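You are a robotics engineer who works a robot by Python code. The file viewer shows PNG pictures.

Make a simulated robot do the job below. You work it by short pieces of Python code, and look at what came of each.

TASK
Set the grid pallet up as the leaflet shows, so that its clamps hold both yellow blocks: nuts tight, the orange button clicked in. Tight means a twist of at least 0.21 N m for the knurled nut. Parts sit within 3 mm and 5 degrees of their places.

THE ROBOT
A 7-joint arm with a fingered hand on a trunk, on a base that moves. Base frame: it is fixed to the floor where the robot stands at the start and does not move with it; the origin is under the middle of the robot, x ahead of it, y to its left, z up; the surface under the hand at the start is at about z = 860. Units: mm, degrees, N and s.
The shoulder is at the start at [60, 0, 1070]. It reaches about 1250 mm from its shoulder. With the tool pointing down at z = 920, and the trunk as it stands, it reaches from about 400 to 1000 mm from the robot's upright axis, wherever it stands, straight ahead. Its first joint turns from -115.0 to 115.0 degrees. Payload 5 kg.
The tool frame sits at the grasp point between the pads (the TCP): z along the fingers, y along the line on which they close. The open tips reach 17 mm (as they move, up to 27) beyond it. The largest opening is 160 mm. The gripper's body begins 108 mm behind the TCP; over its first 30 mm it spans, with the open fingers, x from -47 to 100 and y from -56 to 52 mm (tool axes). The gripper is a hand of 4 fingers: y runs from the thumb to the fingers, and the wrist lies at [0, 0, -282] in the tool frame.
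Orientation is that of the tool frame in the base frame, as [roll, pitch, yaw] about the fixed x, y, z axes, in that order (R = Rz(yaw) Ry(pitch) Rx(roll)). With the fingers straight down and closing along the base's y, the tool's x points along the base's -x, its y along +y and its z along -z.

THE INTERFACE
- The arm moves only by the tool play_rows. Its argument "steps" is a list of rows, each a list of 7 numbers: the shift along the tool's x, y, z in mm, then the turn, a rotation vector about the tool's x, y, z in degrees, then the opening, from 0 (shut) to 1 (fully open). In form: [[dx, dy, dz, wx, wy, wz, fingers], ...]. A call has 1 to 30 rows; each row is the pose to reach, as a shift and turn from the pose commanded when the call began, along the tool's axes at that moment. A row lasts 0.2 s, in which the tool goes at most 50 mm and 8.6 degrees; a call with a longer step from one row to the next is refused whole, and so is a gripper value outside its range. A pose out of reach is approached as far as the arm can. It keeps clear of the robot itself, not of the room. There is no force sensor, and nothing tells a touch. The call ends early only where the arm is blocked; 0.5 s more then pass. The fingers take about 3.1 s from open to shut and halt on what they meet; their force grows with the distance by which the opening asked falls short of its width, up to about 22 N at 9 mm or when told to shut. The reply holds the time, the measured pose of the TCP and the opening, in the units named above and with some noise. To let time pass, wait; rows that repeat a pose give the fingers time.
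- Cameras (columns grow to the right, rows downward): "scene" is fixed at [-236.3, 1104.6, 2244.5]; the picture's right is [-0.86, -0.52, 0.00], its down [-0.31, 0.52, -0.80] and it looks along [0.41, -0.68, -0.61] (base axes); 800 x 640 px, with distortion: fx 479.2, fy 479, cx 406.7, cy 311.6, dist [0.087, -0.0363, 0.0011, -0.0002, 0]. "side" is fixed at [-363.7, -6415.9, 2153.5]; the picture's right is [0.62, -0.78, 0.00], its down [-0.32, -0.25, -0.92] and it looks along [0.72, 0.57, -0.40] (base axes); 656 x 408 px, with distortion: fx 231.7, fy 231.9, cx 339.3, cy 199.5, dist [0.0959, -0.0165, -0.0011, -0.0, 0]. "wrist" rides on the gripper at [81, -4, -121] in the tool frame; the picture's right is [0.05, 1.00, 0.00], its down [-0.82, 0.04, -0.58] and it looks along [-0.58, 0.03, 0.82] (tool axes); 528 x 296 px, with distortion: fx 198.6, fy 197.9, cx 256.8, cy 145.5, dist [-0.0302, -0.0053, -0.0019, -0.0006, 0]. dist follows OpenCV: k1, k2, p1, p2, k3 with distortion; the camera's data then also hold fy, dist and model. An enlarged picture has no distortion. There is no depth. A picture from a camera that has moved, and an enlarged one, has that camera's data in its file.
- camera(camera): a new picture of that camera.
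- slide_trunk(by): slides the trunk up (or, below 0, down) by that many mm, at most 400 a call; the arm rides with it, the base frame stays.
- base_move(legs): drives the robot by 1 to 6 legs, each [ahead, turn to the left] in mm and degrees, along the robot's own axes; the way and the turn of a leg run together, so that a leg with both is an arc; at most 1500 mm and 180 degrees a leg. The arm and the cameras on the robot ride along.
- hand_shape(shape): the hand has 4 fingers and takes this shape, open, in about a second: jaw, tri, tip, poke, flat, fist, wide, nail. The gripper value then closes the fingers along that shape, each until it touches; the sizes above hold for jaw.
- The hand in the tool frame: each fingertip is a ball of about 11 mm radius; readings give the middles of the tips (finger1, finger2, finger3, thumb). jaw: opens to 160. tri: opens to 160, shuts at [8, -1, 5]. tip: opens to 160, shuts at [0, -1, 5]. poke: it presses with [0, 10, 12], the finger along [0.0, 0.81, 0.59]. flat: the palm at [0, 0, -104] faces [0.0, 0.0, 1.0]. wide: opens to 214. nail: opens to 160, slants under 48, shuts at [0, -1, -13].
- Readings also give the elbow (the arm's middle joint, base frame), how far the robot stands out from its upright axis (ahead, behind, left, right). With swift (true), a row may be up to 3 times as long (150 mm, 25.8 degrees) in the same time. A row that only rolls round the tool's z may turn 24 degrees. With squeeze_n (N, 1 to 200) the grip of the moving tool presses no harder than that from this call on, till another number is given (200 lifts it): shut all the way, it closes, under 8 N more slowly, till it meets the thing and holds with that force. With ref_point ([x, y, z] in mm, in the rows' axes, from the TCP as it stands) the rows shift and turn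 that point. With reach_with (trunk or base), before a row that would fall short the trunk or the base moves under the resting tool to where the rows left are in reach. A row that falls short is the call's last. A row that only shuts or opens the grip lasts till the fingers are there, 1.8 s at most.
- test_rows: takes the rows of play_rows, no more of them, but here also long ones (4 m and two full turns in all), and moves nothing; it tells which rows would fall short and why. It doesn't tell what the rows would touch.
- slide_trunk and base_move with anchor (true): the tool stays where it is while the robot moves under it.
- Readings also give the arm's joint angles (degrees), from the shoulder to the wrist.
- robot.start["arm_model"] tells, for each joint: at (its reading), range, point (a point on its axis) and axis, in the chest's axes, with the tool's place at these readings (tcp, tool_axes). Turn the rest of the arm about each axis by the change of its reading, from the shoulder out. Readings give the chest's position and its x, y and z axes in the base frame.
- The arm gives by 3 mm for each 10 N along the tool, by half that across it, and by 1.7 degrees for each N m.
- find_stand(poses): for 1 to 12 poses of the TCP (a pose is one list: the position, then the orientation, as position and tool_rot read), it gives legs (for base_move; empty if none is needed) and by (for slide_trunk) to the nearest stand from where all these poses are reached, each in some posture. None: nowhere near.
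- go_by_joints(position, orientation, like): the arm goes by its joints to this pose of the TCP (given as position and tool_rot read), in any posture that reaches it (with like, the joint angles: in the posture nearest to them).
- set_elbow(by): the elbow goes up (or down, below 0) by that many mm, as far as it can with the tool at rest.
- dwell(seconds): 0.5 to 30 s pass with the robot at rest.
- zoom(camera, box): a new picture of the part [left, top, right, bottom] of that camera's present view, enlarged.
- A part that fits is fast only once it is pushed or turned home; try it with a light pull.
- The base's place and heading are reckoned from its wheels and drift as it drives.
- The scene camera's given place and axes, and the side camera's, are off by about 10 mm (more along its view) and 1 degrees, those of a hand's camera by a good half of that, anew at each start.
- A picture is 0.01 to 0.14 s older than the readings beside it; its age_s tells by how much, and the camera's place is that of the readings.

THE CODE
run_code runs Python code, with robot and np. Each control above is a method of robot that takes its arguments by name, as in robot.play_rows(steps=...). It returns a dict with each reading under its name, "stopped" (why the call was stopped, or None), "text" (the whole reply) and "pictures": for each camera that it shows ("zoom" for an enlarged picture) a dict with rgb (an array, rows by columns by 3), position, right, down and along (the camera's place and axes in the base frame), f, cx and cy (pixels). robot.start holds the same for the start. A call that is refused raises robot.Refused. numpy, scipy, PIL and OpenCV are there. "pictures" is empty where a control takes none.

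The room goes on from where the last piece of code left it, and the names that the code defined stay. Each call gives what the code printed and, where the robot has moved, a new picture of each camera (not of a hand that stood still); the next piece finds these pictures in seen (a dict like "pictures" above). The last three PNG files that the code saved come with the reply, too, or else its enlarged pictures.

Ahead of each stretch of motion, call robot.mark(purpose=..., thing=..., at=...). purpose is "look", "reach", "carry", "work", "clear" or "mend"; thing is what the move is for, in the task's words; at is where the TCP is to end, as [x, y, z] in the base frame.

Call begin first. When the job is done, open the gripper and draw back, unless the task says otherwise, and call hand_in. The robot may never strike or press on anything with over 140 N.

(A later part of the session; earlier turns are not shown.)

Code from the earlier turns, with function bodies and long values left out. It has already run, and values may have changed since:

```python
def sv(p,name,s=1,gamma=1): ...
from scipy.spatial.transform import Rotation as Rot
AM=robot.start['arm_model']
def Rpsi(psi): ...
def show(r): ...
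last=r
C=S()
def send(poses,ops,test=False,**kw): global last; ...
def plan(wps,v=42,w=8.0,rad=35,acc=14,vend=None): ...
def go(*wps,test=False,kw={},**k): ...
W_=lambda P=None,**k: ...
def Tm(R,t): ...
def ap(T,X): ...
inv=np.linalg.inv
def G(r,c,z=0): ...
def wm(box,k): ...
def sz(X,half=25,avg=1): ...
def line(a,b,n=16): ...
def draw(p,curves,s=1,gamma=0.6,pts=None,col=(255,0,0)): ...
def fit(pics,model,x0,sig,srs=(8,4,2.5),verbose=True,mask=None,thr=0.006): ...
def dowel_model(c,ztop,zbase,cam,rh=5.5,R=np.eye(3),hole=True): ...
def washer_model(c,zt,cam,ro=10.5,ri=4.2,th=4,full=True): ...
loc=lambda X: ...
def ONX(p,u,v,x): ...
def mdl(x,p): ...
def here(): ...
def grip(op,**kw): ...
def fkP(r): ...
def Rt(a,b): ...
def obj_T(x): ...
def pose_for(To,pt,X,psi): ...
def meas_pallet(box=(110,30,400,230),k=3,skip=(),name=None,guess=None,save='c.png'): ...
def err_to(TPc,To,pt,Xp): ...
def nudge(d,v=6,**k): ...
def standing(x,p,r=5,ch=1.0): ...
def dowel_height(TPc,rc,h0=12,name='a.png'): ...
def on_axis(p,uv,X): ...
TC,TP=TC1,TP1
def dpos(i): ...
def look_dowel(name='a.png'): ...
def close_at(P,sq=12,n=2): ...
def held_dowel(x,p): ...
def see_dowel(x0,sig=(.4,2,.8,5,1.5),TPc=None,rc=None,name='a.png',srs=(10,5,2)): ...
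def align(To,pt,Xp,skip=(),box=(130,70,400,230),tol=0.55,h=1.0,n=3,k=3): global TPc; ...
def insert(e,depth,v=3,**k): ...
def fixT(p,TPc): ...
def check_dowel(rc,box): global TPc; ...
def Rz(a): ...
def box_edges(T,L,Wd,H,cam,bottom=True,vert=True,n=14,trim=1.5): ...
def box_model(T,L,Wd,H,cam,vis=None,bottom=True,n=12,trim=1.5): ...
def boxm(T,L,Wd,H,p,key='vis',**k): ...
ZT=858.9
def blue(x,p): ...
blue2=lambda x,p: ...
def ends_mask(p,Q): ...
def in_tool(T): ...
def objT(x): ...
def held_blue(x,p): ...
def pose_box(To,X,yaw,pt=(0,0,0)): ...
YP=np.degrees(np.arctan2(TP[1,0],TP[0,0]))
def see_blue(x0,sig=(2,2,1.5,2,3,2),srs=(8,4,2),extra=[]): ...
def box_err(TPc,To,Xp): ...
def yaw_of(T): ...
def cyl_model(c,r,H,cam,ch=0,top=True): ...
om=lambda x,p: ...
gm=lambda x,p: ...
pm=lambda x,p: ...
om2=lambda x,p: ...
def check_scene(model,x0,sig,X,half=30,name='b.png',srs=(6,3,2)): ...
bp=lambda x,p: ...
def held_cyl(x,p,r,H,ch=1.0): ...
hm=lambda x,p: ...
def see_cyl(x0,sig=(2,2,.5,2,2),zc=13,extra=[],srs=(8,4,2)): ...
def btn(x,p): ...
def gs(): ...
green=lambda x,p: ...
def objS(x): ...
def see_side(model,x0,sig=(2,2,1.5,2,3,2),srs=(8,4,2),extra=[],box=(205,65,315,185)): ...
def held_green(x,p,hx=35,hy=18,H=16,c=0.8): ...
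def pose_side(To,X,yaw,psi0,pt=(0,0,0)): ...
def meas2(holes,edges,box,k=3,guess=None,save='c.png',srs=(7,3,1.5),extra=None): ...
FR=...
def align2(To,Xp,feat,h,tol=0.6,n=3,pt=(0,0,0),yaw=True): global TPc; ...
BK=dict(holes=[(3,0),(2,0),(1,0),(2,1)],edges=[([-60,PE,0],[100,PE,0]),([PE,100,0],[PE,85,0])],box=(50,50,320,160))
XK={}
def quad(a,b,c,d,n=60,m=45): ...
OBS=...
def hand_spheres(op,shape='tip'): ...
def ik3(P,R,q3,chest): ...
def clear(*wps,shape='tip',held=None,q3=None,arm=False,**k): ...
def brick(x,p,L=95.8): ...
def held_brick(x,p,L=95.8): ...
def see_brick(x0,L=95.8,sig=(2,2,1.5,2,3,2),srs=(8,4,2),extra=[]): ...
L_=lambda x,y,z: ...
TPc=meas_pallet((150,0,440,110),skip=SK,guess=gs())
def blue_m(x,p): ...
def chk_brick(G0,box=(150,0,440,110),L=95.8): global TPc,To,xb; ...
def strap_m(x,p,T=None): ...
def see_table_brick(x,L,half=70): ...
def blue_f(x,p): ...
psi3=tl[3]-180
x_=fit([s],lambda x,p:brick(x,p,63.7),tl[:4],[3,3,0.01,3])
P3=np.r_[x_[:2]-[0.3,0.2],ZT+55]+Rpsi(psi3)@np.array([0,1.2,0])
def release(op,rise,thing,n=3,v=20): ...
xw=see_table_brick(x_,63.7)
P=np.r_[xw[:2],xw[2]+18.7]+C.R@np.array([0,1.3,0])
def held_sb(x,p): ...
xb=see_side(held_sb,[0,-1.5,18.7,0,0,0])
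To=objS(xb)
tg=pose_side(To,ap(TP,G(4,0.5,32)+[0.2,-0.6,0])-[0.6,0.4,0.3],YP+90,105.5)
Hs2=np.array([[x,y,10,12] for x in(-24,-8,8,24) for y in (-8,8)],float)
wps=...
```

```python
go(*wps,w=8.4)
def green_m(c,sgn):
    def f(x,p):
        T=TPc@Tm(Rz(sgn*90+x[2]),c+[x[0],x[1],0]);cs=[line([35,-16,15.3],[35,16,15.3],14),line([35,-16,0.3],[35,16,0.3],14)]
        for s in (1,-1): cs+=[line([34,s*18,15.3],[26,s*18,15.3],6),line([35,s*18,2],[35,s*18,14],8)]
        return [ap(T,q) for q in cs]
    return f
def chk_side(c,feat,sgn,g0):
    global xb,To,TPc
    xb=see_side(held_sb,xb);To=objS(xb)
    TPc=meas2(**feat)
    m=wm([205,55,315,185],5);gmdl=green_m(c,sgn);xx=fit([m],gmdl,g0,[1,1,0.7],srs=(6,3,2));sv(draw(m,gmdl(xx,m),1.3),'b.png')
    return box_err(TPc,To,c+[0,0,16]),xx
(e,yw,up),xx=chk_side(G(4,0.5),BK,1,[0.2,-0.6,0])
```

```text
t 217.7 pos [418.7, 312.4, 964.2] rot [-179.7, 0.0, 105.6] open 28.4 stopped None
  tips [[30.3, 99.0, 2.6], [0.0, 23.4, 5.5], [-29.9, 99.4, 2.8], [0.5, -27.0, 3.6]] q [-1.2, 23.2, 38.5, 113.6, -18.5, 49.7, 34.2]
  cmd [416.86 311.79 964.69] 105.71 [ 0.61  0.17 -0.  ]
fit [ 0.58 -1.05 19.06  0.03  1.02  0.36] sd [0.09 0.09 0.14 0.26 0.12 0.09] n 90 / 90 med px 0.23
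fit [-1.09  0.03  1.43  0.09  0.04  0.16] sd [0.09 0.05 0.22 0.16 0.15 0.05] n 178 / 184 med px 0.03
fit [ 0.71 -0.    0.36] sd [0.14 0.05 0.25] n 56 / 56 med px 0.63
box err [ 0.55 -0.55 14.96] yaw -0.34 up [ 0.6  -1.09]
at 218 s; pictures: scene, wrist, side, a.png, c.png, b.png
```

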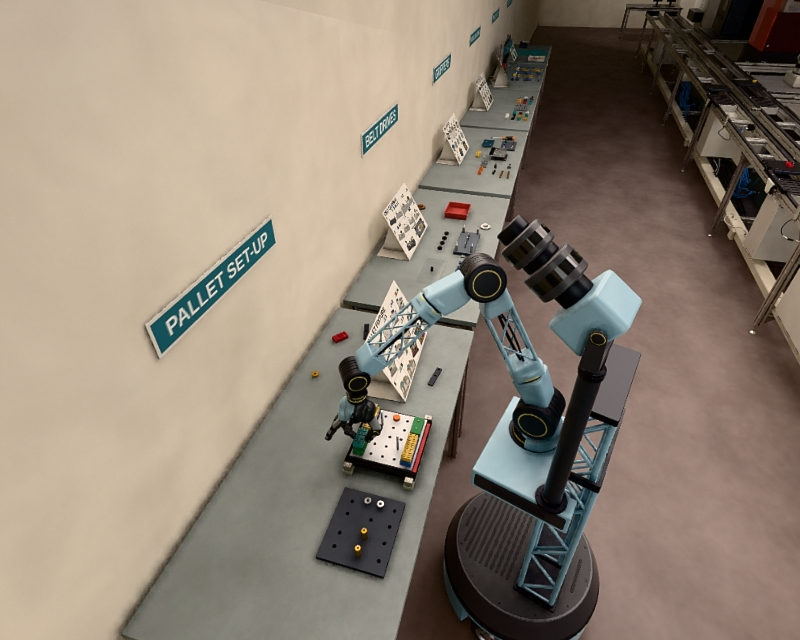

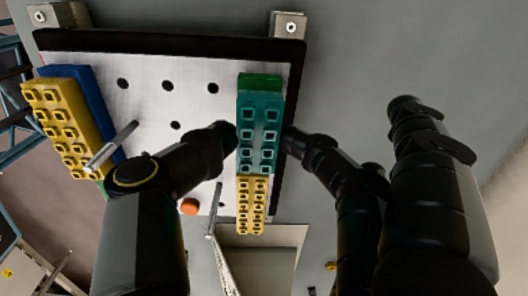

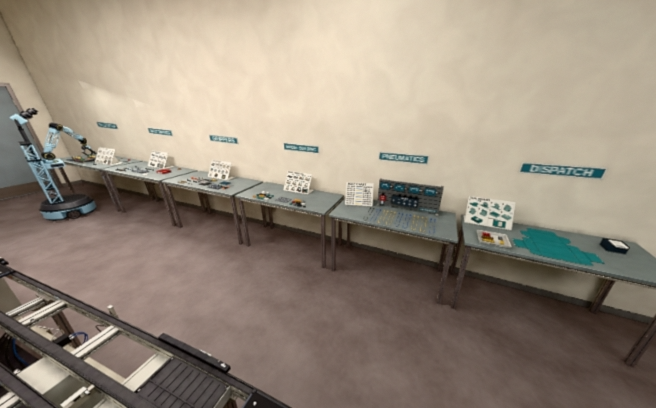

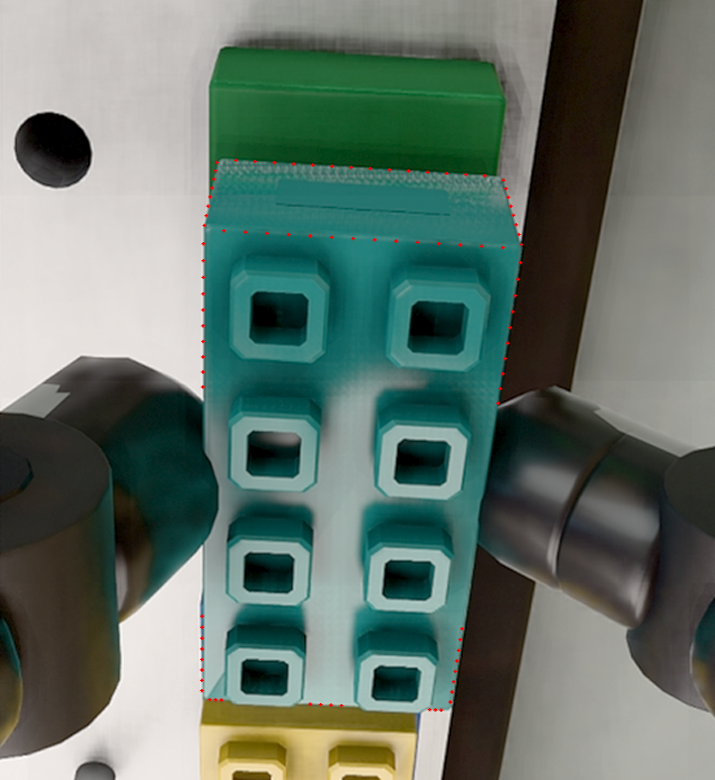

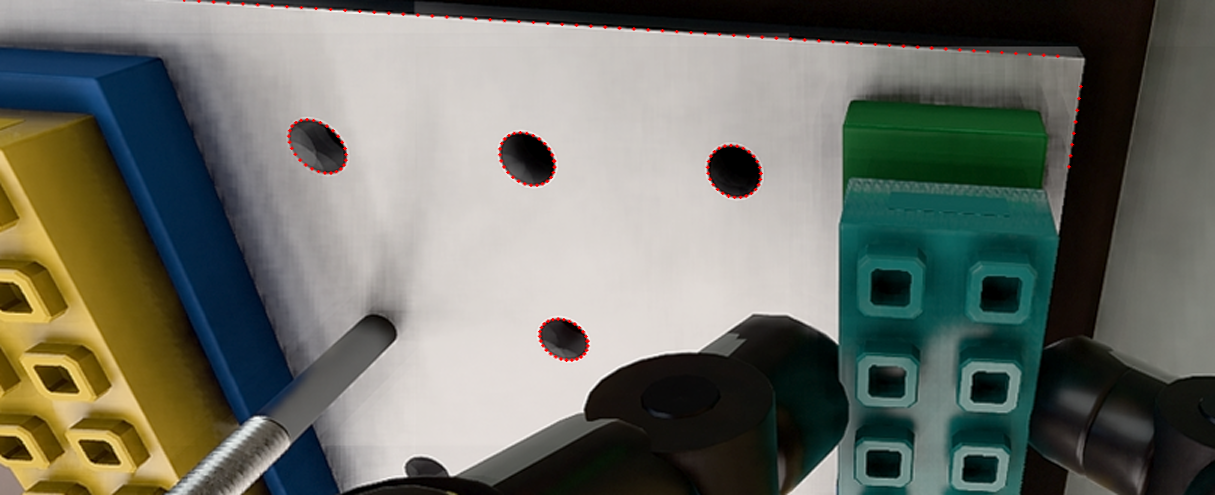

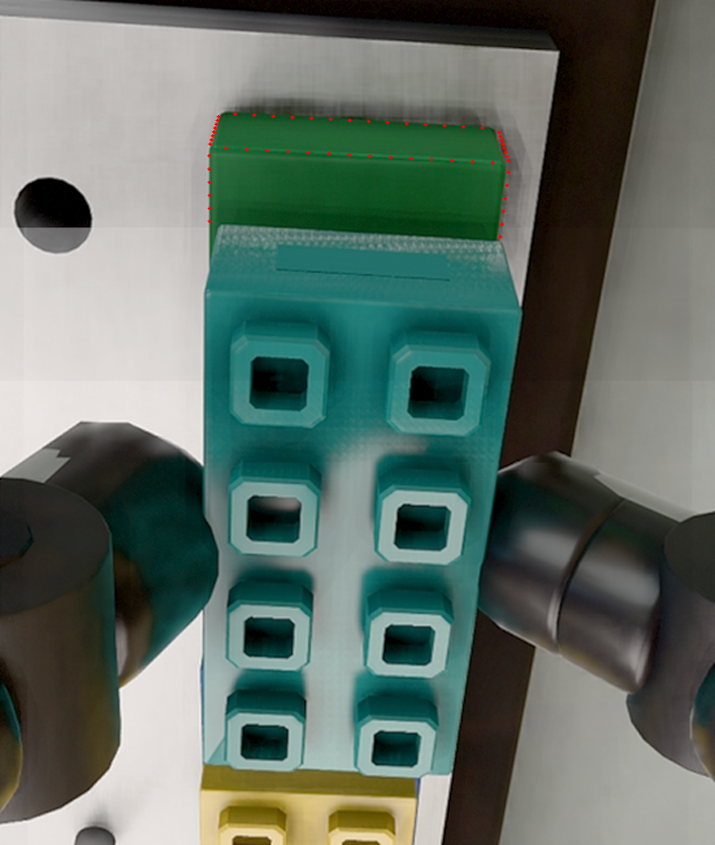

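```python
def level(To):
    """tilt that makes the held box level"""
    R=Rz(0)@To[:3,:3].T;psi=np.degrees(np.arctan2(R[1,0],R[0,0]));return Rot.from_matrix(Rpsi(psi).T@R).as_rotvec(degrees=True)
print(level(To),C.tilt)
d=np.array([0.0,0.3,0])
go(W_(C.P+TP[:3,:3]@(d+[0,0,8-e[2]]),psi=C.psi+0.5,tilt=level(To)*[1,0.5,0],v=8,rad=2),W_(C.P+TP[:3,:3]@(d+[0,0,-0.9-e[2]]),v=3))
(e,yw,up),xx=chk_side(G(4,0.5),BK,1,xx)
```

```text
[-0.03 -1.02 -0.  ] [ 0.61  0.17 -0.  ]
t 219.1 pos [418.3, 313.3, 950.3] rot [-179.9, 0.6, 106.1] open 28.4 stopped None
  tips [[30.3, 99.0, 2.6], [0.0, 23.4, 5.5], [-29.9, 99.4, 2.8], [0.5, -27.0, 3.6]] q [-2.4, 24.3, 37.5, 114.3, -20.1, 48.1, 35.2]
  cmd [416.78 312.08 948.84] 106.21 [-0.03 -0.51  0.  ]
fit [ 0.57 -0.91 19.13 -0.2   1.16  0.15] sd [0.09 0.08 0.14 0.26 0.13 0.07] n 90 / 90 med px 0.24
fit [-0.05 -0.78  0.17 -0.03 -0.23  0.15] sd [0.08 0.05 0.19 0.14 0.13 0.05] n 184 / 184 med px 0.01
fit [0.57 0.05 0.33] sd [0.13 0.04 0.23] n 56 / 56 med px 0.64
box err [-0.07  0.27  0.04] yaw 0.4 up [ 0.   -0.69]
at 219 s; pictures: scene, wrist, side, a.png, c.png, b.png
```

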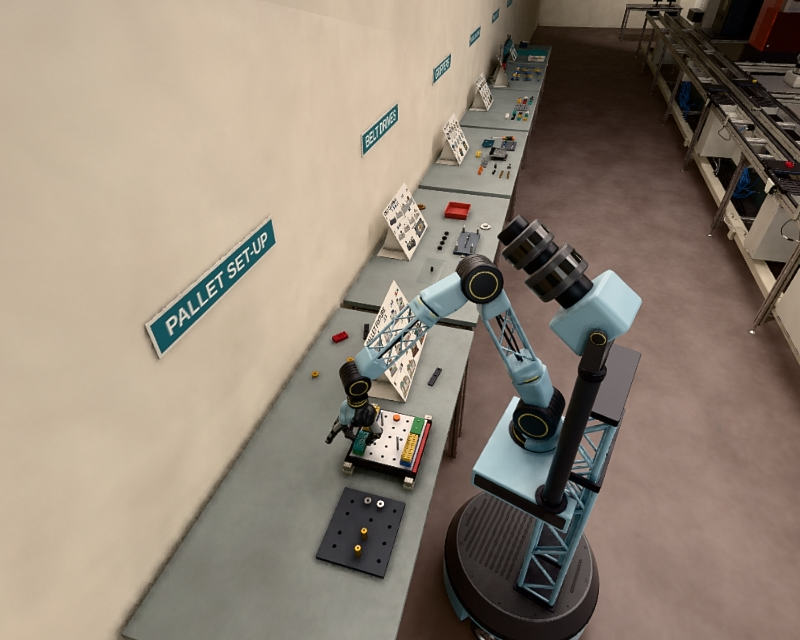

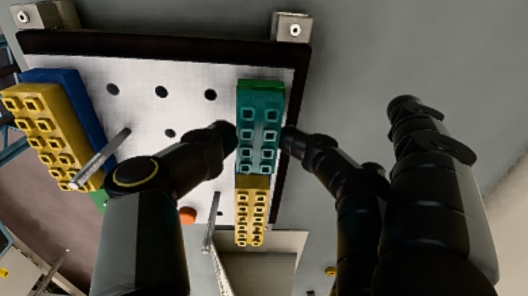

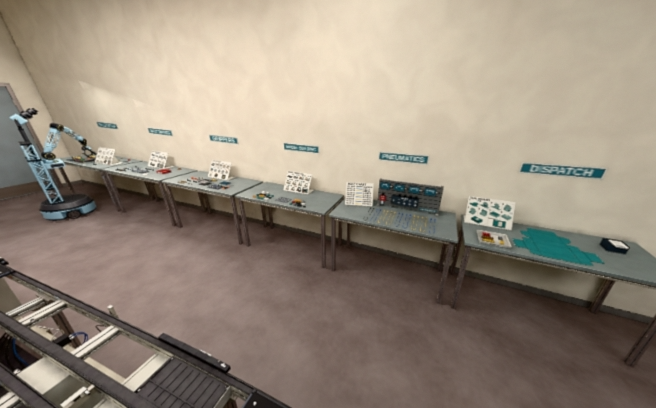

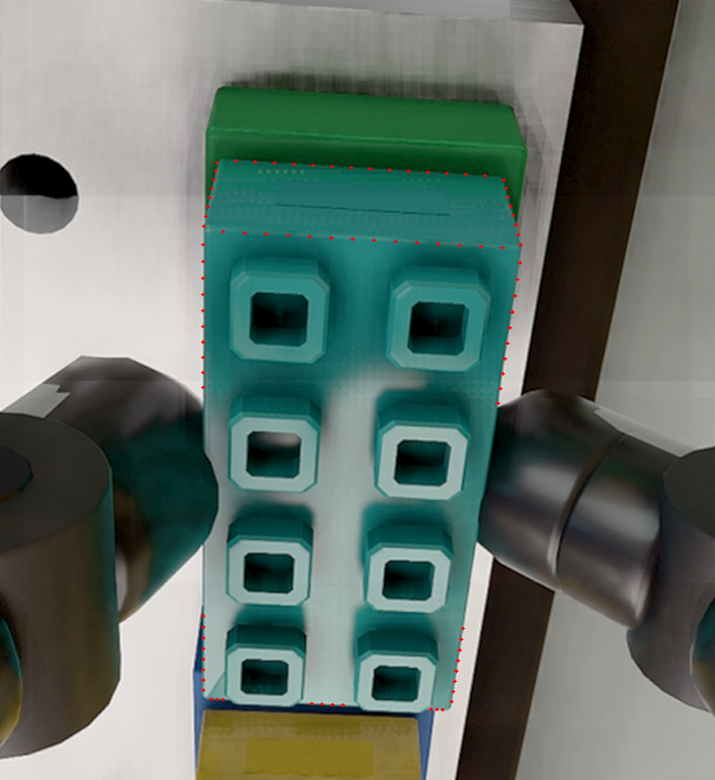

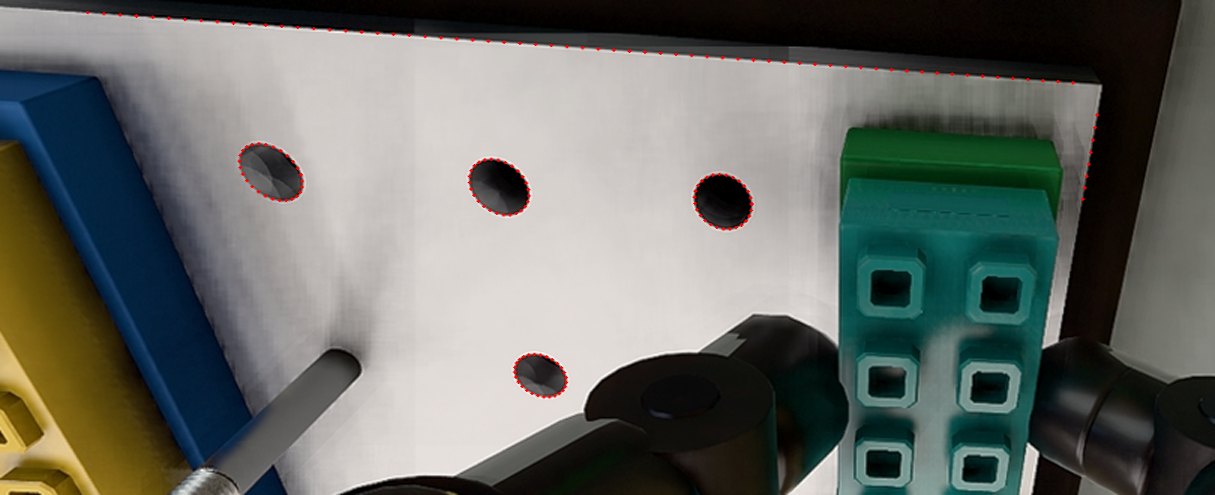

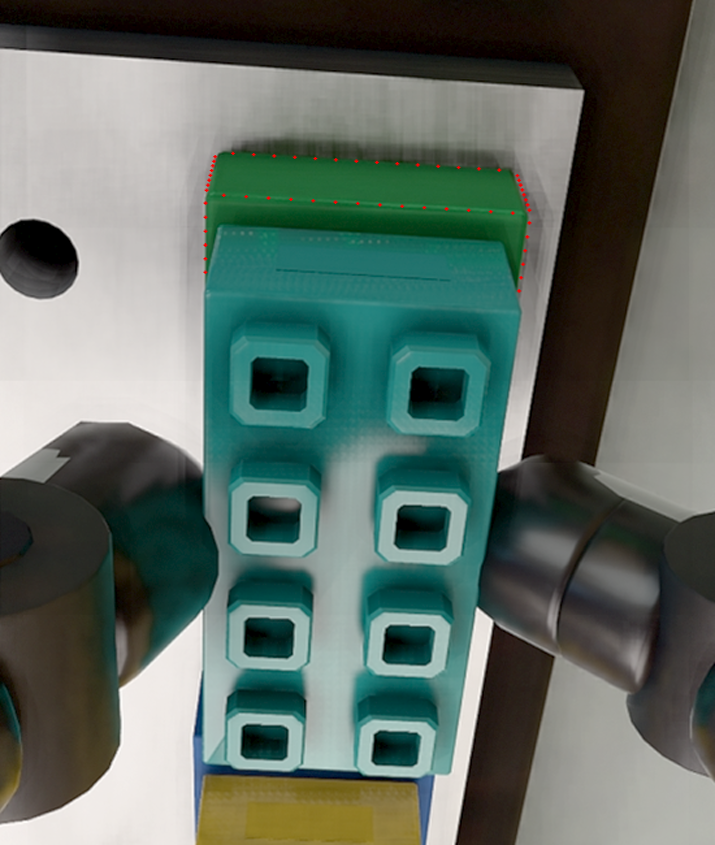

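```python
print(AM['range'])
rd=XK['red'];ch0=np.array(last['chest position'])
def armclr(P,psi,q3,dz):
    q,pts=ik3(P,Rpsi(psi),q3,ch0+[0,0,dz]);X=np.r_[line(pts[5],pts[3],15),line(pts[3],pts[1],10)]
    return q.round(),round(OBS['leaflet'].query(X)[0].min()-55)
for dz in (0,80,120,160,220):
    print(dz)
    for nm,P,psi in [('red',np.r_[rd[:2],878],247.4),('s1',np.array([779,-226,864.]),190),('front',ap(TP,G(0,3.5,35)),285.5)]:
        print('  ',nm,[armclr(P,psi,q3,dz) for q3 in (0,30,60)])
s=sz(np.array([790,-120,860.]),50,3);sv(s,'a.png',1.5,0.8)
```

```text
[[-112.0, 112.0], [-18.0, 155.0], [-147.0, 147.0], [2.0, 147.0], [-164.0, 164.0], [-115.0, 115.0], [-172.0, 172.0]]
0
   red [(array([   8.,   64.,    0.,   43.,   -0.,   73., -166.]), 26), (array([  18.,   66.,   30.,   43.,  -28.,   76., -155.]), 18), (array([  26.,   74.,   60.,   43.,  -57.,   83., -147.]), -4)]
   s1 [(array([  15.,   56.,    0.,   61.,   -0.,   63., -115.]), 14), (array([  29.,   59.,   30.,   61.,  -28.,   67., -101.]), 5), (array([ 40.,  69.,  60.,  61., -56.,  77., -89.]), -11)]
   front [(array([ -23.,    3.,    0.,  139.,   -0.,   38., -172.]), 235), (array([   6.,    3.,   30.,  139.,   -3.,   38., -169.]), 235), (array([  35.,    5.,   60.,  139.,   -8.,   38., -164.]), 235)]
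80
   red [(array([   8.,   68.,    0.,   45.,   -0.,   67., -166.]), 49), (array([  19.,   71.,   30.,   45.,  -30.,   70., -154.]), 37), (array([  27.,   78.,   60.,   45.,  -60.,   79., -146.]), 14)]
   s1 [(array([  15.,   61.,    0.,   62.,   -0.,   58., -115.]), 23), (array([ 29.,  64.,  30.,  62., -31.,  61., -99.]), 14), (array([ 40.,  75.,  60.,  62., -61.,  73., -87.]), -4)]
   front [(array([ -23.,   12.,    0.,  142.,   -0.,   25., -172.]), 235), (array([   4.,   14.,   30.,  142.,  -16.,   26., -156.]), 235), (array([  30.,   23.,   60.,  142.,  -39.,   32., -134.]), 235)]
120
   red [(array([   8.,   71.,    0.,   44.,   -0.,   65., -166.]), 57), (array([  19.,   73.,   30.,   44.,  -31.,   68., -154.]), 45), (array([  27.,   81.,   60.,   44.,  -62.,   77., -146.]), 21)]
   s1 [(array([  15.,   64.,    0.,   61.,   -0.,   55., -115.]), 28), (array([ 29.,  67.,  30.,  61., -32.,  59., -99.]), 17), (array([ 40.,  78.,  60.,  61., -63.,  71., -87.]), -1)]
   front [(array([ -23.,   18.,    0.,  143.,   -0.,   19., -172.]), 235), (array([   4.,   20.,   30.,  143.,  -28.,   21., -144.]), 235), (array([  29.,   32.,   60.,  143.,  -57.,   33., -117.]), 235)]
160
   red [(array([   8.,   73.,    0.,   43.,   -0.,   63., -166.]), 64), (array([  19.,   76.,   30.,   43.,  -32.,   66., -154.]), 52), (array([  26.,   84.,   60.,   43.,  -63.,   75., -146.]), 28)]
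   s1 [(array([  15.,   67.,    0.,   61.,   -0.,   53., -115.]), 31), (array([ 29.,  70.,  30.,  60., -34.,  57., -98.]), 21), (array([ 40.,  81.,  60.,  60., -66.,  70., -87.]), 2)]
   front [(array([ -23.,   24.,    0.,  143.,   -0.,   13., -172.]), 235), (array([   4.,   27.,   30.,  143.,  -46.,   18., -127.]), 235), (array([  29.,   41.,   60.,  143.,  -72.,   37., -104.]), 235)]
220
   red [(array([   8.,   79.,    0.,   41.,   -0.,   61., -166.]), 71), (array([  18.,   81.,   30.,   41.,  -33.,   64., -154.]), 60), (array([  25.,   88.,   60.,   41.,  -65.,   72., -146.]), 37)]
   s1 [(array([  15.,   72.,    0.,   58.,   -0.,   50., -115.]), 36), (array([ 29.,  75.,  30.,  58., -36.,  55., -98.]), 25), (array([ 39.,  85.,  60.,  58., -69.,  68., -87.]), 6)]
   front [(array([ -23.,   33.,    0.,  143.,   -0.,    4., -172.]), 235), (array([  4.,  37.,  30., 143., -78.,  18., -98.]), 235), (array([ 30.,  56.,  60., 143., -90.,  46., -92.]), 235)]
at 219 s; pictures: a.png
```

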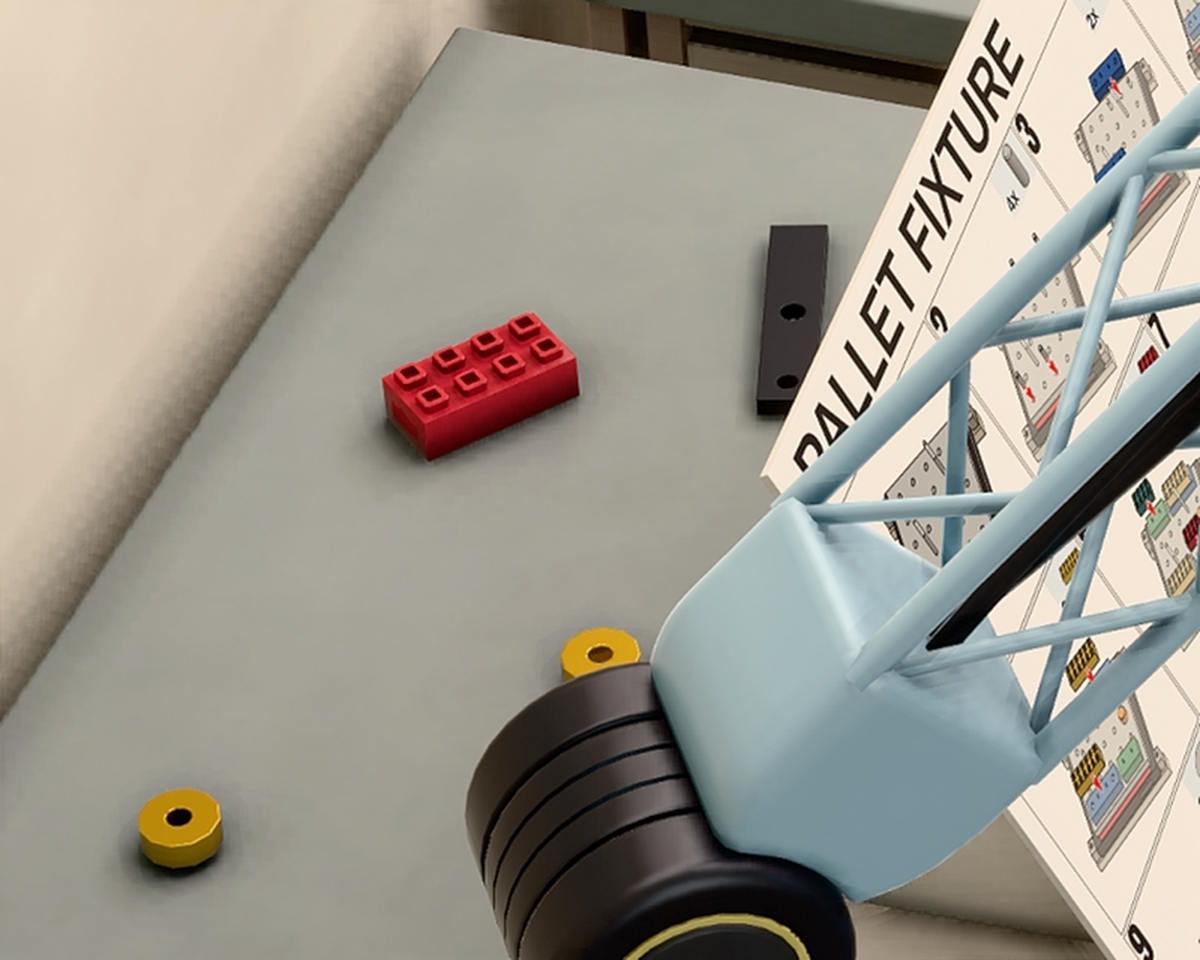

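```python
robot.mark(purpose='clear',thing='teal block',at=(C.P+[0,0,100]).tolist())
P0=C.P.copy();send([(P0+[0,0,z],C.psi,C.tilt) for z in (0.2,1,2)],[0.3]*3)
def trunk(by,**k):
    global last
    p0=np.array(last['position']);c0=np.array(last['chest position'])
    r=robot.slide_trunk(by=by,**k);last=r;show(r)
    print('moved',np.array(r['position'])-p0,'chest',np.array(r['chest position'])-c0,r['stopped'])
    if not k.get('anchor'): C.P=C.P+[0,0,by]
    print('cmd',C.P);return r
trunk(100)
s=sz(np.r_[rd[:2],ZT+10],20,2);x_=fit([s],lambda x,p:brick(x,p,63.7),rd[:4],[3,3,0.01,3])
psi4=x_[3]+180
P4=np.r_[x_[:2]-[1.0,0.6],ZT+55]+Rpsi(psi4)@np.array([0,1.2,0])
wps=[W_(L_(250,10,135),psi=150,tilt=[0,0,0],rad=90),W_(L_(340,-200,110),psi=200,rad=90),W_(P4+[-5,15,35],psi=psi4-4,rad=30),W_(P4,psi=psi4,v=30)]
for q3 in (20,45,60): clear(*wps,arm=True,q3=q3,w=8.4)
go(*wps,w=8.4,test=True)
```

```text
t 221.1 pos [418.7, 312.3, 951.6] rot [-179.9, 0.6, 106.1] open 48.9 stopped None
  tips [[29.7, 123.8, -15.3], [-0.1, 33.6, 5.8], [-30.2, 122.6, -13.2], [0.1, -36.0, 4.3]] q [-2.3, 24.2, 37.6, 114.1, -20.0, 48.4, 35.1]
  cmd [416.78 312.08 950.84] 106.21 [-0.03 -0.51  0.  ]
t 222.9 pos [418.3, 312.7, 1050.3] rot [-179.9, 0.5, 106.1] open 48.9 stopped None
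  tips [[29.7, 123.8, -15.3], [-0.1, 33.6, 5.8], [-30.2, 122.6, -13.2], [0.1, -36.0, 4.3]] q [-2.0, 24.2, 37.9, 114.2, -20.2, 48.4, 35.2]
moved [-0.4  0.4 98.7] chest [-1.   0.  98.3] None
cmd [ 416.78  312.08 1050.84]
fit [ 851.09 -131.17  858.9    67.23] sd [0.09 0.07 0.01 0.23] n 107 / 126 med px 0.54
22 rows {'leaflet': (67, 11, [85.0, -5.0, -125.0]), 'stud11': (91, 0, [0.0, -37.0, 4.0]), 'stud33': (94, 2, [0.0, -37.0, 4.0]), 'wall': (38, 21), 'arm': (73, 21, [16.0, 68.0, 20.0, 45.0, -20.0, 70.0, -158.0])} fingers at end 48
22 rows {'leaflet': (67, 11, [85.0, -5.0, -125.0]), 'stud11': (91, 0, [0.0, -37.0, 4.0]), 'stud33': (94, 2, [0.0, -37.0, 4.0]), 'wall': (38, 21), 'arm': (58, 21, [23.0, 73.0, 45.0, 45.0, -44.0, 75.0, -149.0])} fingers at end 48
22 rows {'leaflet': (67, 11, [85.0, -5.0, -125.0]), 'stud11': (91, 0, [0.0, -37.0, 4.0]), 'stud33': (94, 2, [0.0, -37.0, 4.0]), 'wall': (38, 21), 'arm': (45, 21, [27.0, 77.0, 60.0, 45.0, -59.0, 79.0, -146.0])} fingers at end 48
22 every row is in reach
fingertips at the last pose, as now bent (base frame): [[725.0, -111.0, 930.0], [819.0, -118.0, 909.0], [749.0, -56.0, 928.0], [884.0, -145.0, 911.0]]
at 223 s; pictures: scene, wrist, side, 1059_zoom.png, 1060_zoom.png
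```

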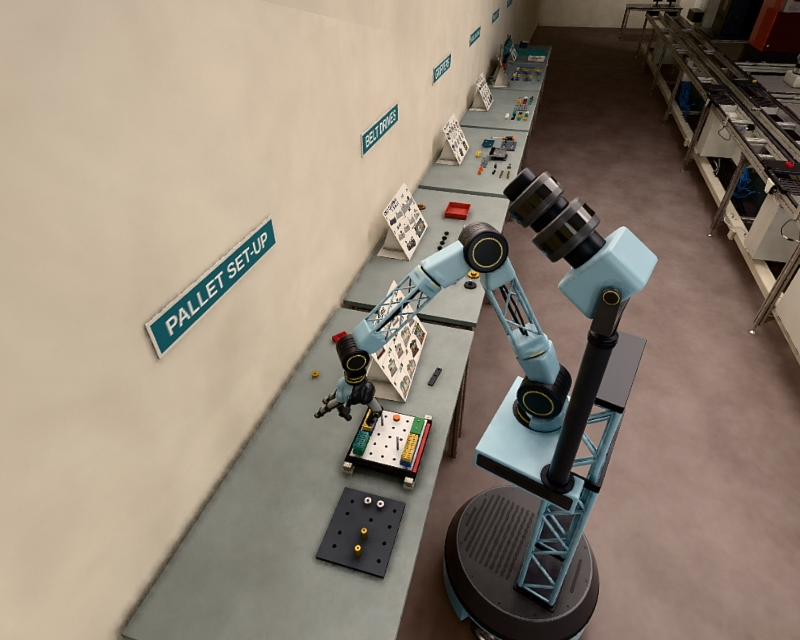

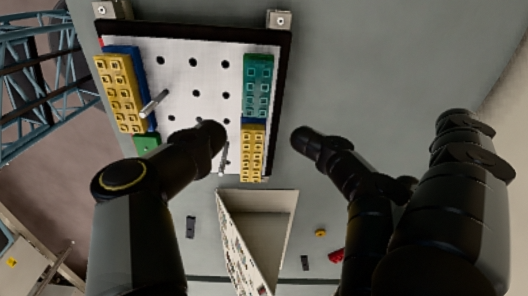

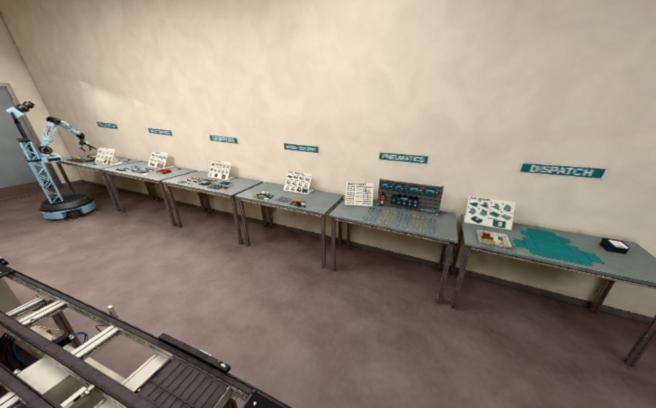

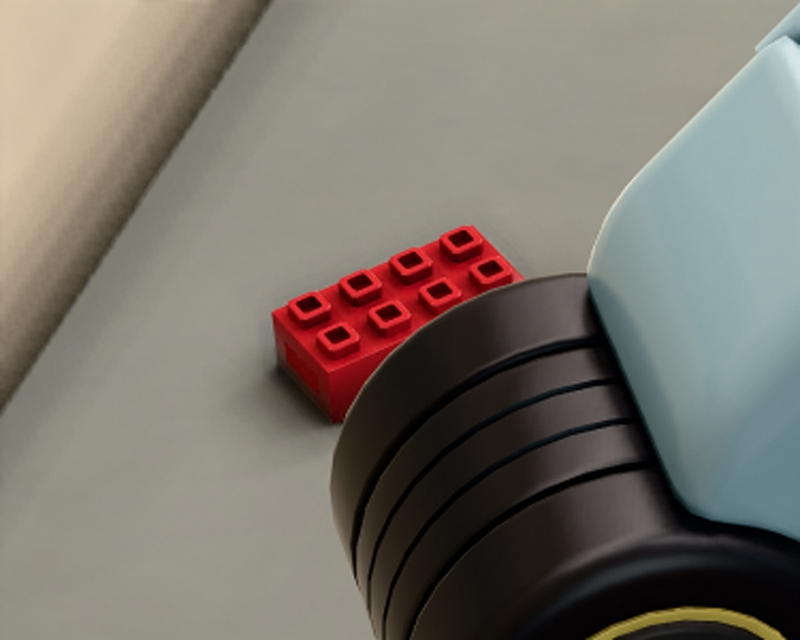

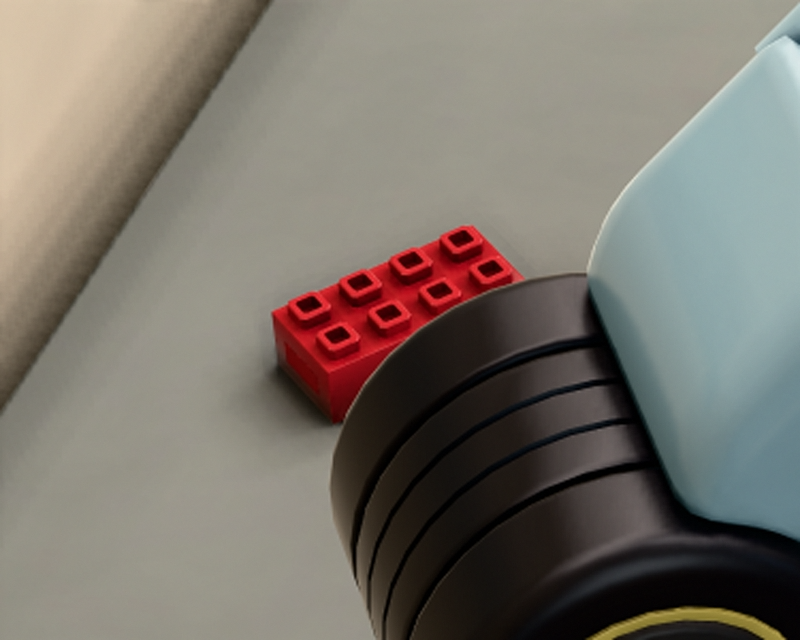

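```python
TPc=meas2(holes=[(3,0),(2,0),(1,0),(2,1),(3,1),(1,2),(2,2)][:5],edges=[([-60,105,0],[100,105,0])],box=(90,20,300,140),guess=TP,save='c.png')
dz=(inv(TP)@TPc)[2,3];print('dz',dz)
C.P[2]-=np.clip(dz+0.3,-2,2)
robot.mark(purpose='reach',thing='red block',at=P4.tolist())
go(*wps,w=8.4)
xw=see_table_brick(x_,63.7)
print(last['elbow'],last['chest position'])
clear(W_(np.r_[C.P[:2],878]),arm=True)
```

```text
fit [-0.76 -0.71  0.92 -0.03 -0.07  0.12] sd [0.13 0.08 0.36 0.22 0.21 0.06] n 204 / 204 med px 0.24
dz 0.918926189808758
t 227.8 pos [851.6, -130.3, 916.0] rot [179.7, -0.1, -112.7] open 49.0 stopped None
  tips [[29.7, 123.8, -15.3], [0.2, 34.8, 5.3], [-30.2, 121.9, -12.8], [0.1, -36.0, 4.3]] q [25.6, 75.3, 54.6, 44.6, -53.7, 78.0, -147.0]
  cmd [ 848.98 -131.3   913.9 ] 247.23 [0. 0. 0.]
fit [ 851.14 -132.03  857.54   67.32] sd [0.06 0.12 0.24 0.11] n 87 / 96 med px 0.25
in tool [-0.16 -2.27 56.36] long axis [-57.3    0.09   0.  ] up [  0.    0.  -57.3]
[396.5, -176.9, 1270.3] [-120.3, 1.2, 1167.7]
3 rows {'leaflet': (50, 2, [30.0, 125.0, -15.0]), 'stud11': (525, 2, [-30.0, 125.0, -15.0]), 'stud33': (412, 0, [-30.0, 125.0, -15.0]), 'wall': (38, 2), 'arm': (22, 2, [26.0, 77.0, 55.0, 45.0, -55.0, 75.0, -146.0])} fingers at end 48
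at 228 s; pictures: scene, wrist, side, c.png, a.png
```

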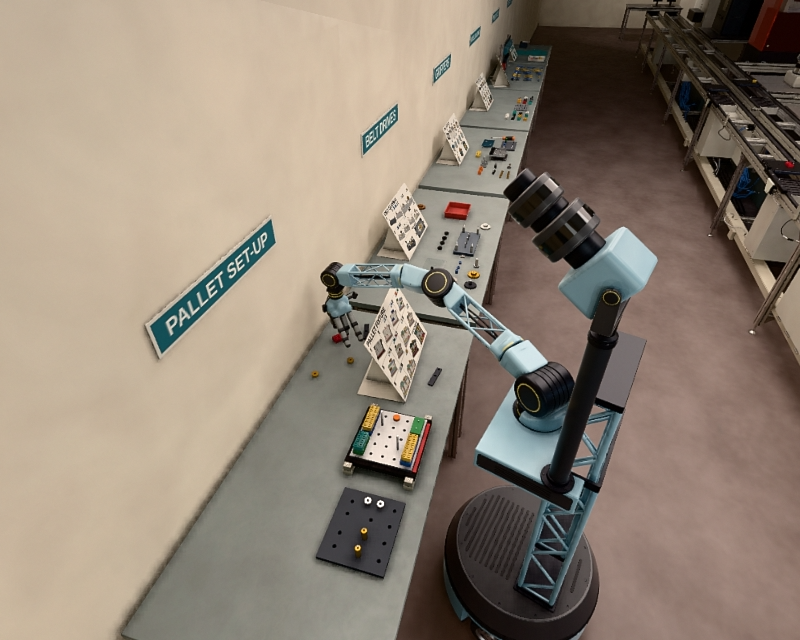

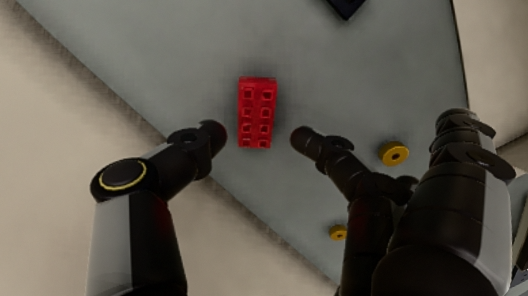

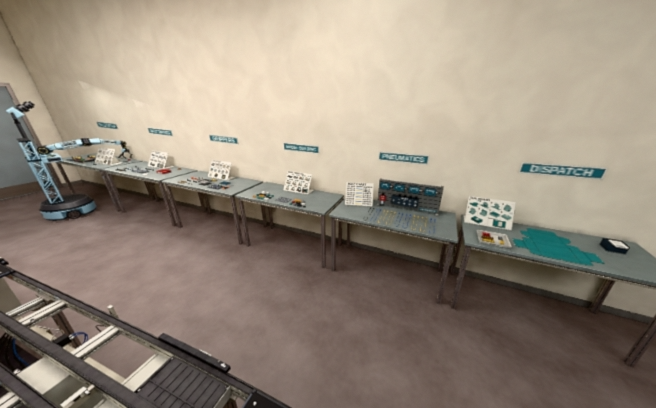

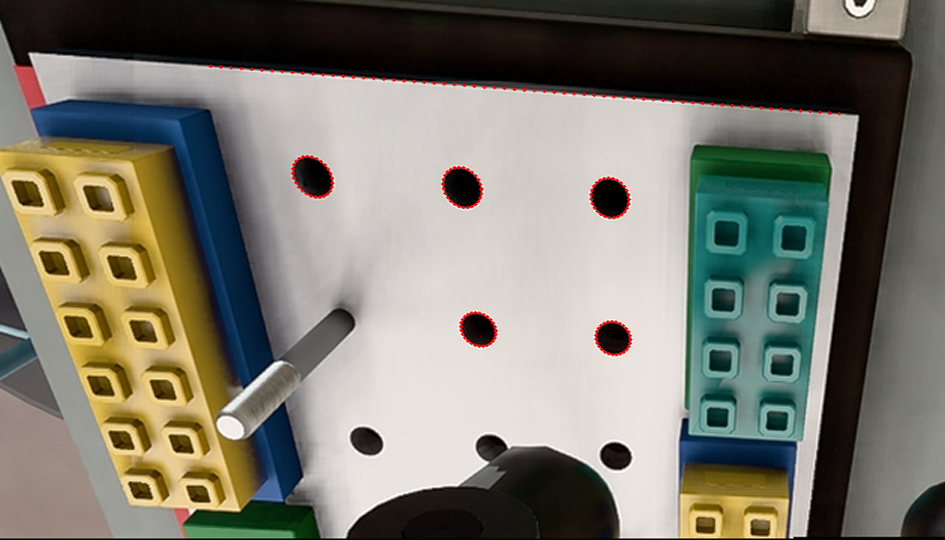

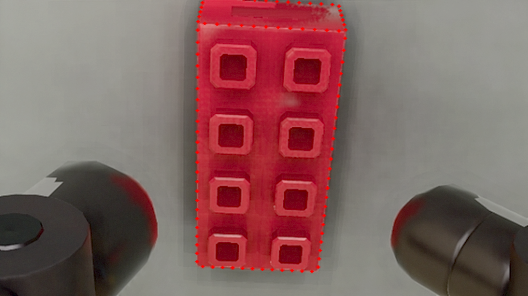

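```python
P=np.r_[xw[:2],xw[2]+19.7]+C.R@np.array([0,1.0,0])
robot.mark(purpose='reach',thing='red block',at=P.tolist())
go(W_(P,v=16))
send([here()]*2,[0,0],squeeze_n=14)
robot.mark(purpose='carry',thing='red block',at=ap(TP,G(0,3.5,35)).tolist())
go(W_(C.P+[0,0,30],v=16))
xb=see_side(held_sb,[0,-1,19.7,0,0,0])
To=objS(xb)
tg=pose_side(To,ap(TP,G(0,3.5,32)+[-0.5,0,0])-[0.6,0.4,0.3],YP+90,285.5);print(tg)
wps=[W_(L_(350,-250,70),psi=250,rad=90),W_(L_(270,-60,115),psi=258,rad=90),W_(L_(60,-45,116),psi=275,tilt=tg['tilt'],rad=60),W_(L_(-78,-60,112),psi=tg['psi'],rad=30),W_(tg['P'],psi=tg['psi'],v=26)]
clear(*wps,held=(28,Hs2),arm=True,w=8.4)
poses,ops=plan(wps,w=8.4);print(send(poses,ops,test=True)['text'])
```

```text
t 228.8 pos [850.3, -131.4, 878.4] rot [179.7, -0.1, -112.8] open 49.0 stopped None
  tips [[29.7, 123.8, -15.3], [0.2, 34.8, 5.3], [-30.2, 121.9, -12.8], [0.1, -36.0, 4.3]] q [25.1, 77.6, 53.3, 43.9, -53.9, 75.9, -147.2]
  cmd [ 850.22 -131.65  877.24] 247.23 [0. 0. 0.]
t 230.7 pos [851.5, -131.9, 880.0] rot [179.8, -0.1, -112.8] open 28.4 stopped None
  tips [[30.5, 108.1, -3.1], [0.1, 25.1, 6.1], [-30.3, 104.2, 1.4], [0.2, -23.6, 4.0]] q [25.2, 77.5, 53.3, 44.0, -53.9, 75.8, -147.2]
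  cmd [ 850.22 -131.65  877.24] 247.23 [0. 0. 0.]
t 231.8 pos [851.0, -131.9, 909.4] rot [179.8, -0.1, -112.8] open 27.9 stopped None
  tips [[29.3, 96.4, 4.0], [0.1, 25.1, 6.1], [-29.5, 108.0, -0.8], [0.2, -23.6, 4.0]] q [25.2, 75.6, 53.5, 44.1, -52.9, 77.4, -147.4]
  cmd [ 850.22 -131.65  907.24] 247.23 [0. 0. 0.]
fit [-1.17 -1.24 20.77  1.78 -0.56  0.27] sd [0.12 0.15 0.22 0.48 0.14 0.11] n 84 / 90 med px 0.15
{'P': array([292.6 , 152.53, 965.73]), 'psi': np.float64(285.79492302276935), 'tilt': array([-1.78,  0.56,  0.01])}
24 rows {'leaflet': (42, 14, [85.0, -5.0, -125.0]), 'stud11': (45, 17, [-30.0, 95.0, 4.0]), 'stud33': (20, 18, [-8.0, -8.0, 10.0]), 'wall': (41, 0), 'arm': (49, 0, [26.0, 75.0, 54.0, 47.0, -53.0, 76.0, -146.0])} fingers at end 0
every row is in reach
fingertips at the last pose, as now bent (base frame): [[210.0, 98.0, 966.0], [270.0, 146.0, 962.0], [182.0, 153.0, 971.0], [317.0, 159.0, 962.0]]
at 232 s; pictures: scene, wrist, side, a.png
```

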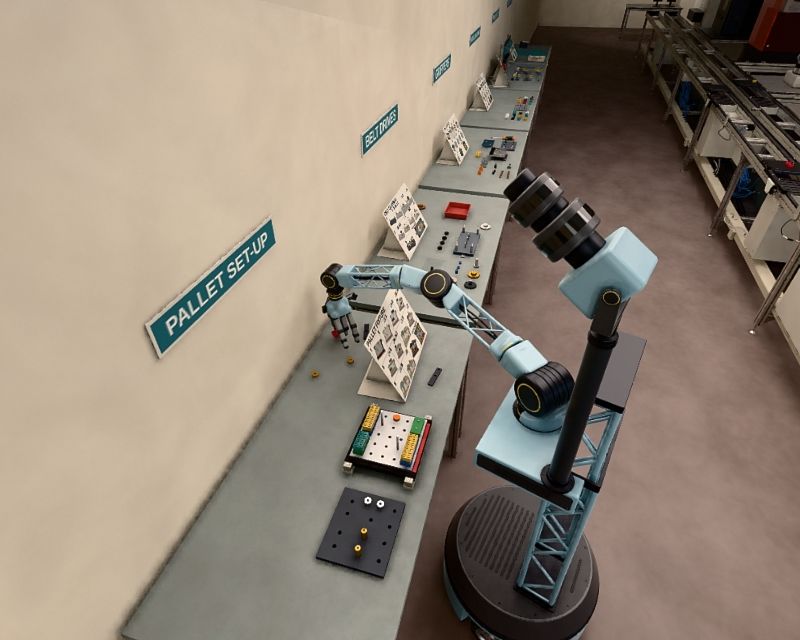

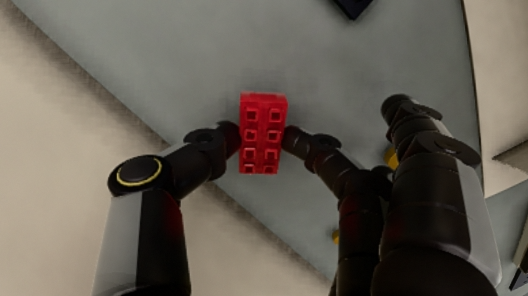

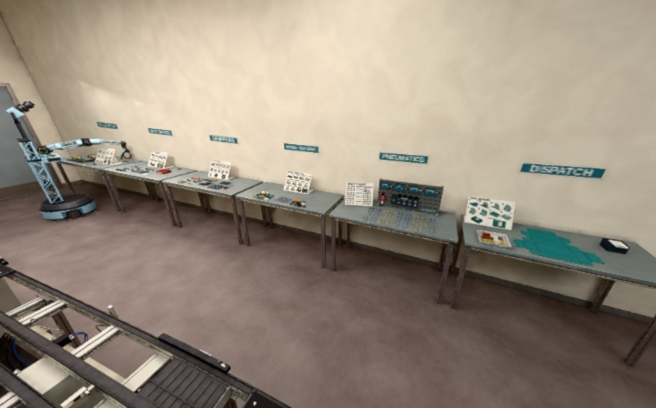

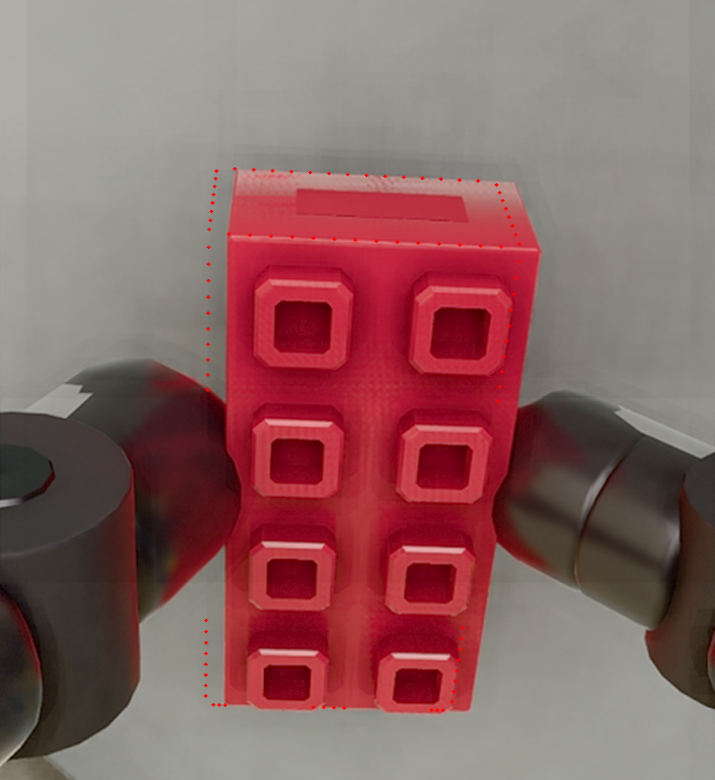

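```python
xb=see_side(held_sb,[-1,1.3,20.3,0,0,0],srs=(12,6,3,2))
To=objS(xb)
tg=pose_side(To,ap(TP,G(0,3.5,32)+[-0.5,0,0])-[0.6,0.4,0.3],YP+90,285.5);print(tg)
wps=[W_(L_(350,-250,70),psi=250,rad=90),W_(L_(270,-50,116),psi=258,rad=90),W_(L_(60,-40,118),psi=275,tilt=tg['tilt'],rad=60),W_(L_(-78,-60,114),psi=tg['psi'],rad=30),W_(tg['P'],psi=tg['psi'],v=26)]
clear(*wps,held=(28,Hs2),arm=True,w=8.4)
```

```text
fit [-1.03  1.25 20.64  0.81 -0.42 -0.24] sd [0.09 0.09 0.14 0.3  0.12 0.06] n 90 / 90 med px 0.21
{'P': array([294.63, 153.18, 965.54]), 'psi': np.float64(285.28401569815276), 'tilt': array([-0.81,  0.42,  0.  ])}
24 rows {'leaflet': (50, 14, [85.0, -5.0, -125.0]), 'stud11': (42, 17, [-30.0, 95.0, 4.0]), 'stud33': (22, 18, [-8.0, -8.0, 10.0]), 'wall': (41, 0), 'arm': (49, 0, [26.0, 75.0, 54.0, 47.0, -53.0, 76.0, -146.0])} fingers at end 0
at 232 s; pictures: a.png
```

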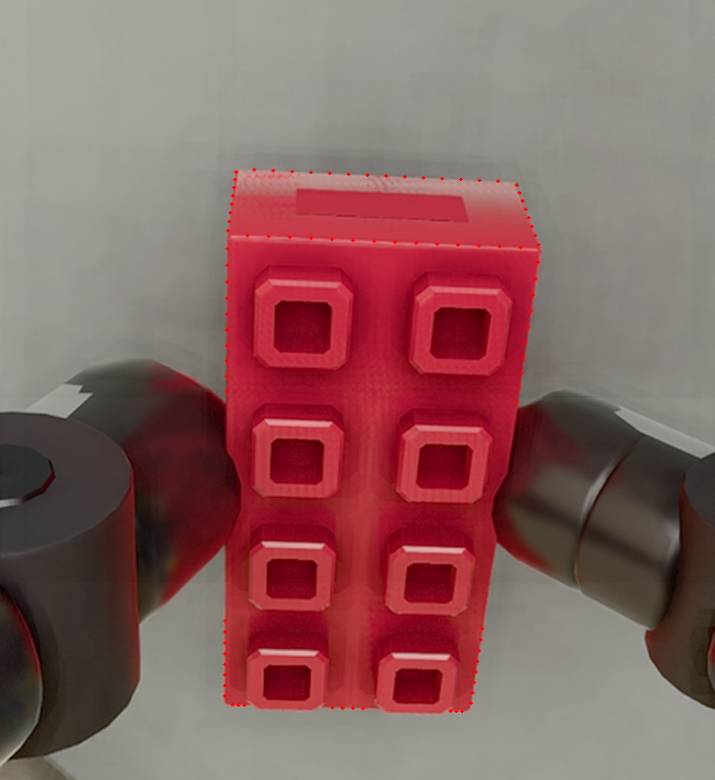

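```python
go(*wps,w=8.4)
(e,yw,up),xx=chk_side(G(0,3.5),FR,-1,[-0.5,0,0])
```

```text
t 236.9 pos [296.2, 153.2, 967.5] rot [179.4, -0.3, -74.6] open 27.8 stopped None
  tips [[29.8, 94.8, 3.8], [0.1, 25.1, 6.1], [-29.5, 108.0, -0.8], [0.2, -23.6, 4.0]] q [41.7, 38.5, 77.1, 141.6, -57.3, 46.2, -115.5]
  cmd [294.63 153.18 965.54] 285.28 [-0.81  0.42  0.  ]
fit [-0.86  1.11 19.87  1.25  0.35 -0.2 ] sd [0.08 0.08 0.13 0.25 0.11 0.06] n 90 / 90 med px 0.23
fit [-1.55  0.29 -1.54 -0.13  0.05 -0.07] sd [0.06 0.05 0.1  0.05 0.13 0.04] n 218 / 218 med px 0.01
fit [-0.46 -0.22 -0.24] sd [0.13 0.04 0.22] n 56 / 56 med px 0.5
box err [ 0.57 -0.85 17.8 ] yaw 0.04 up [-0.49  0.65]
at 237 s; pictures: scene, wrist, side, a.png, c.png, b.png
```

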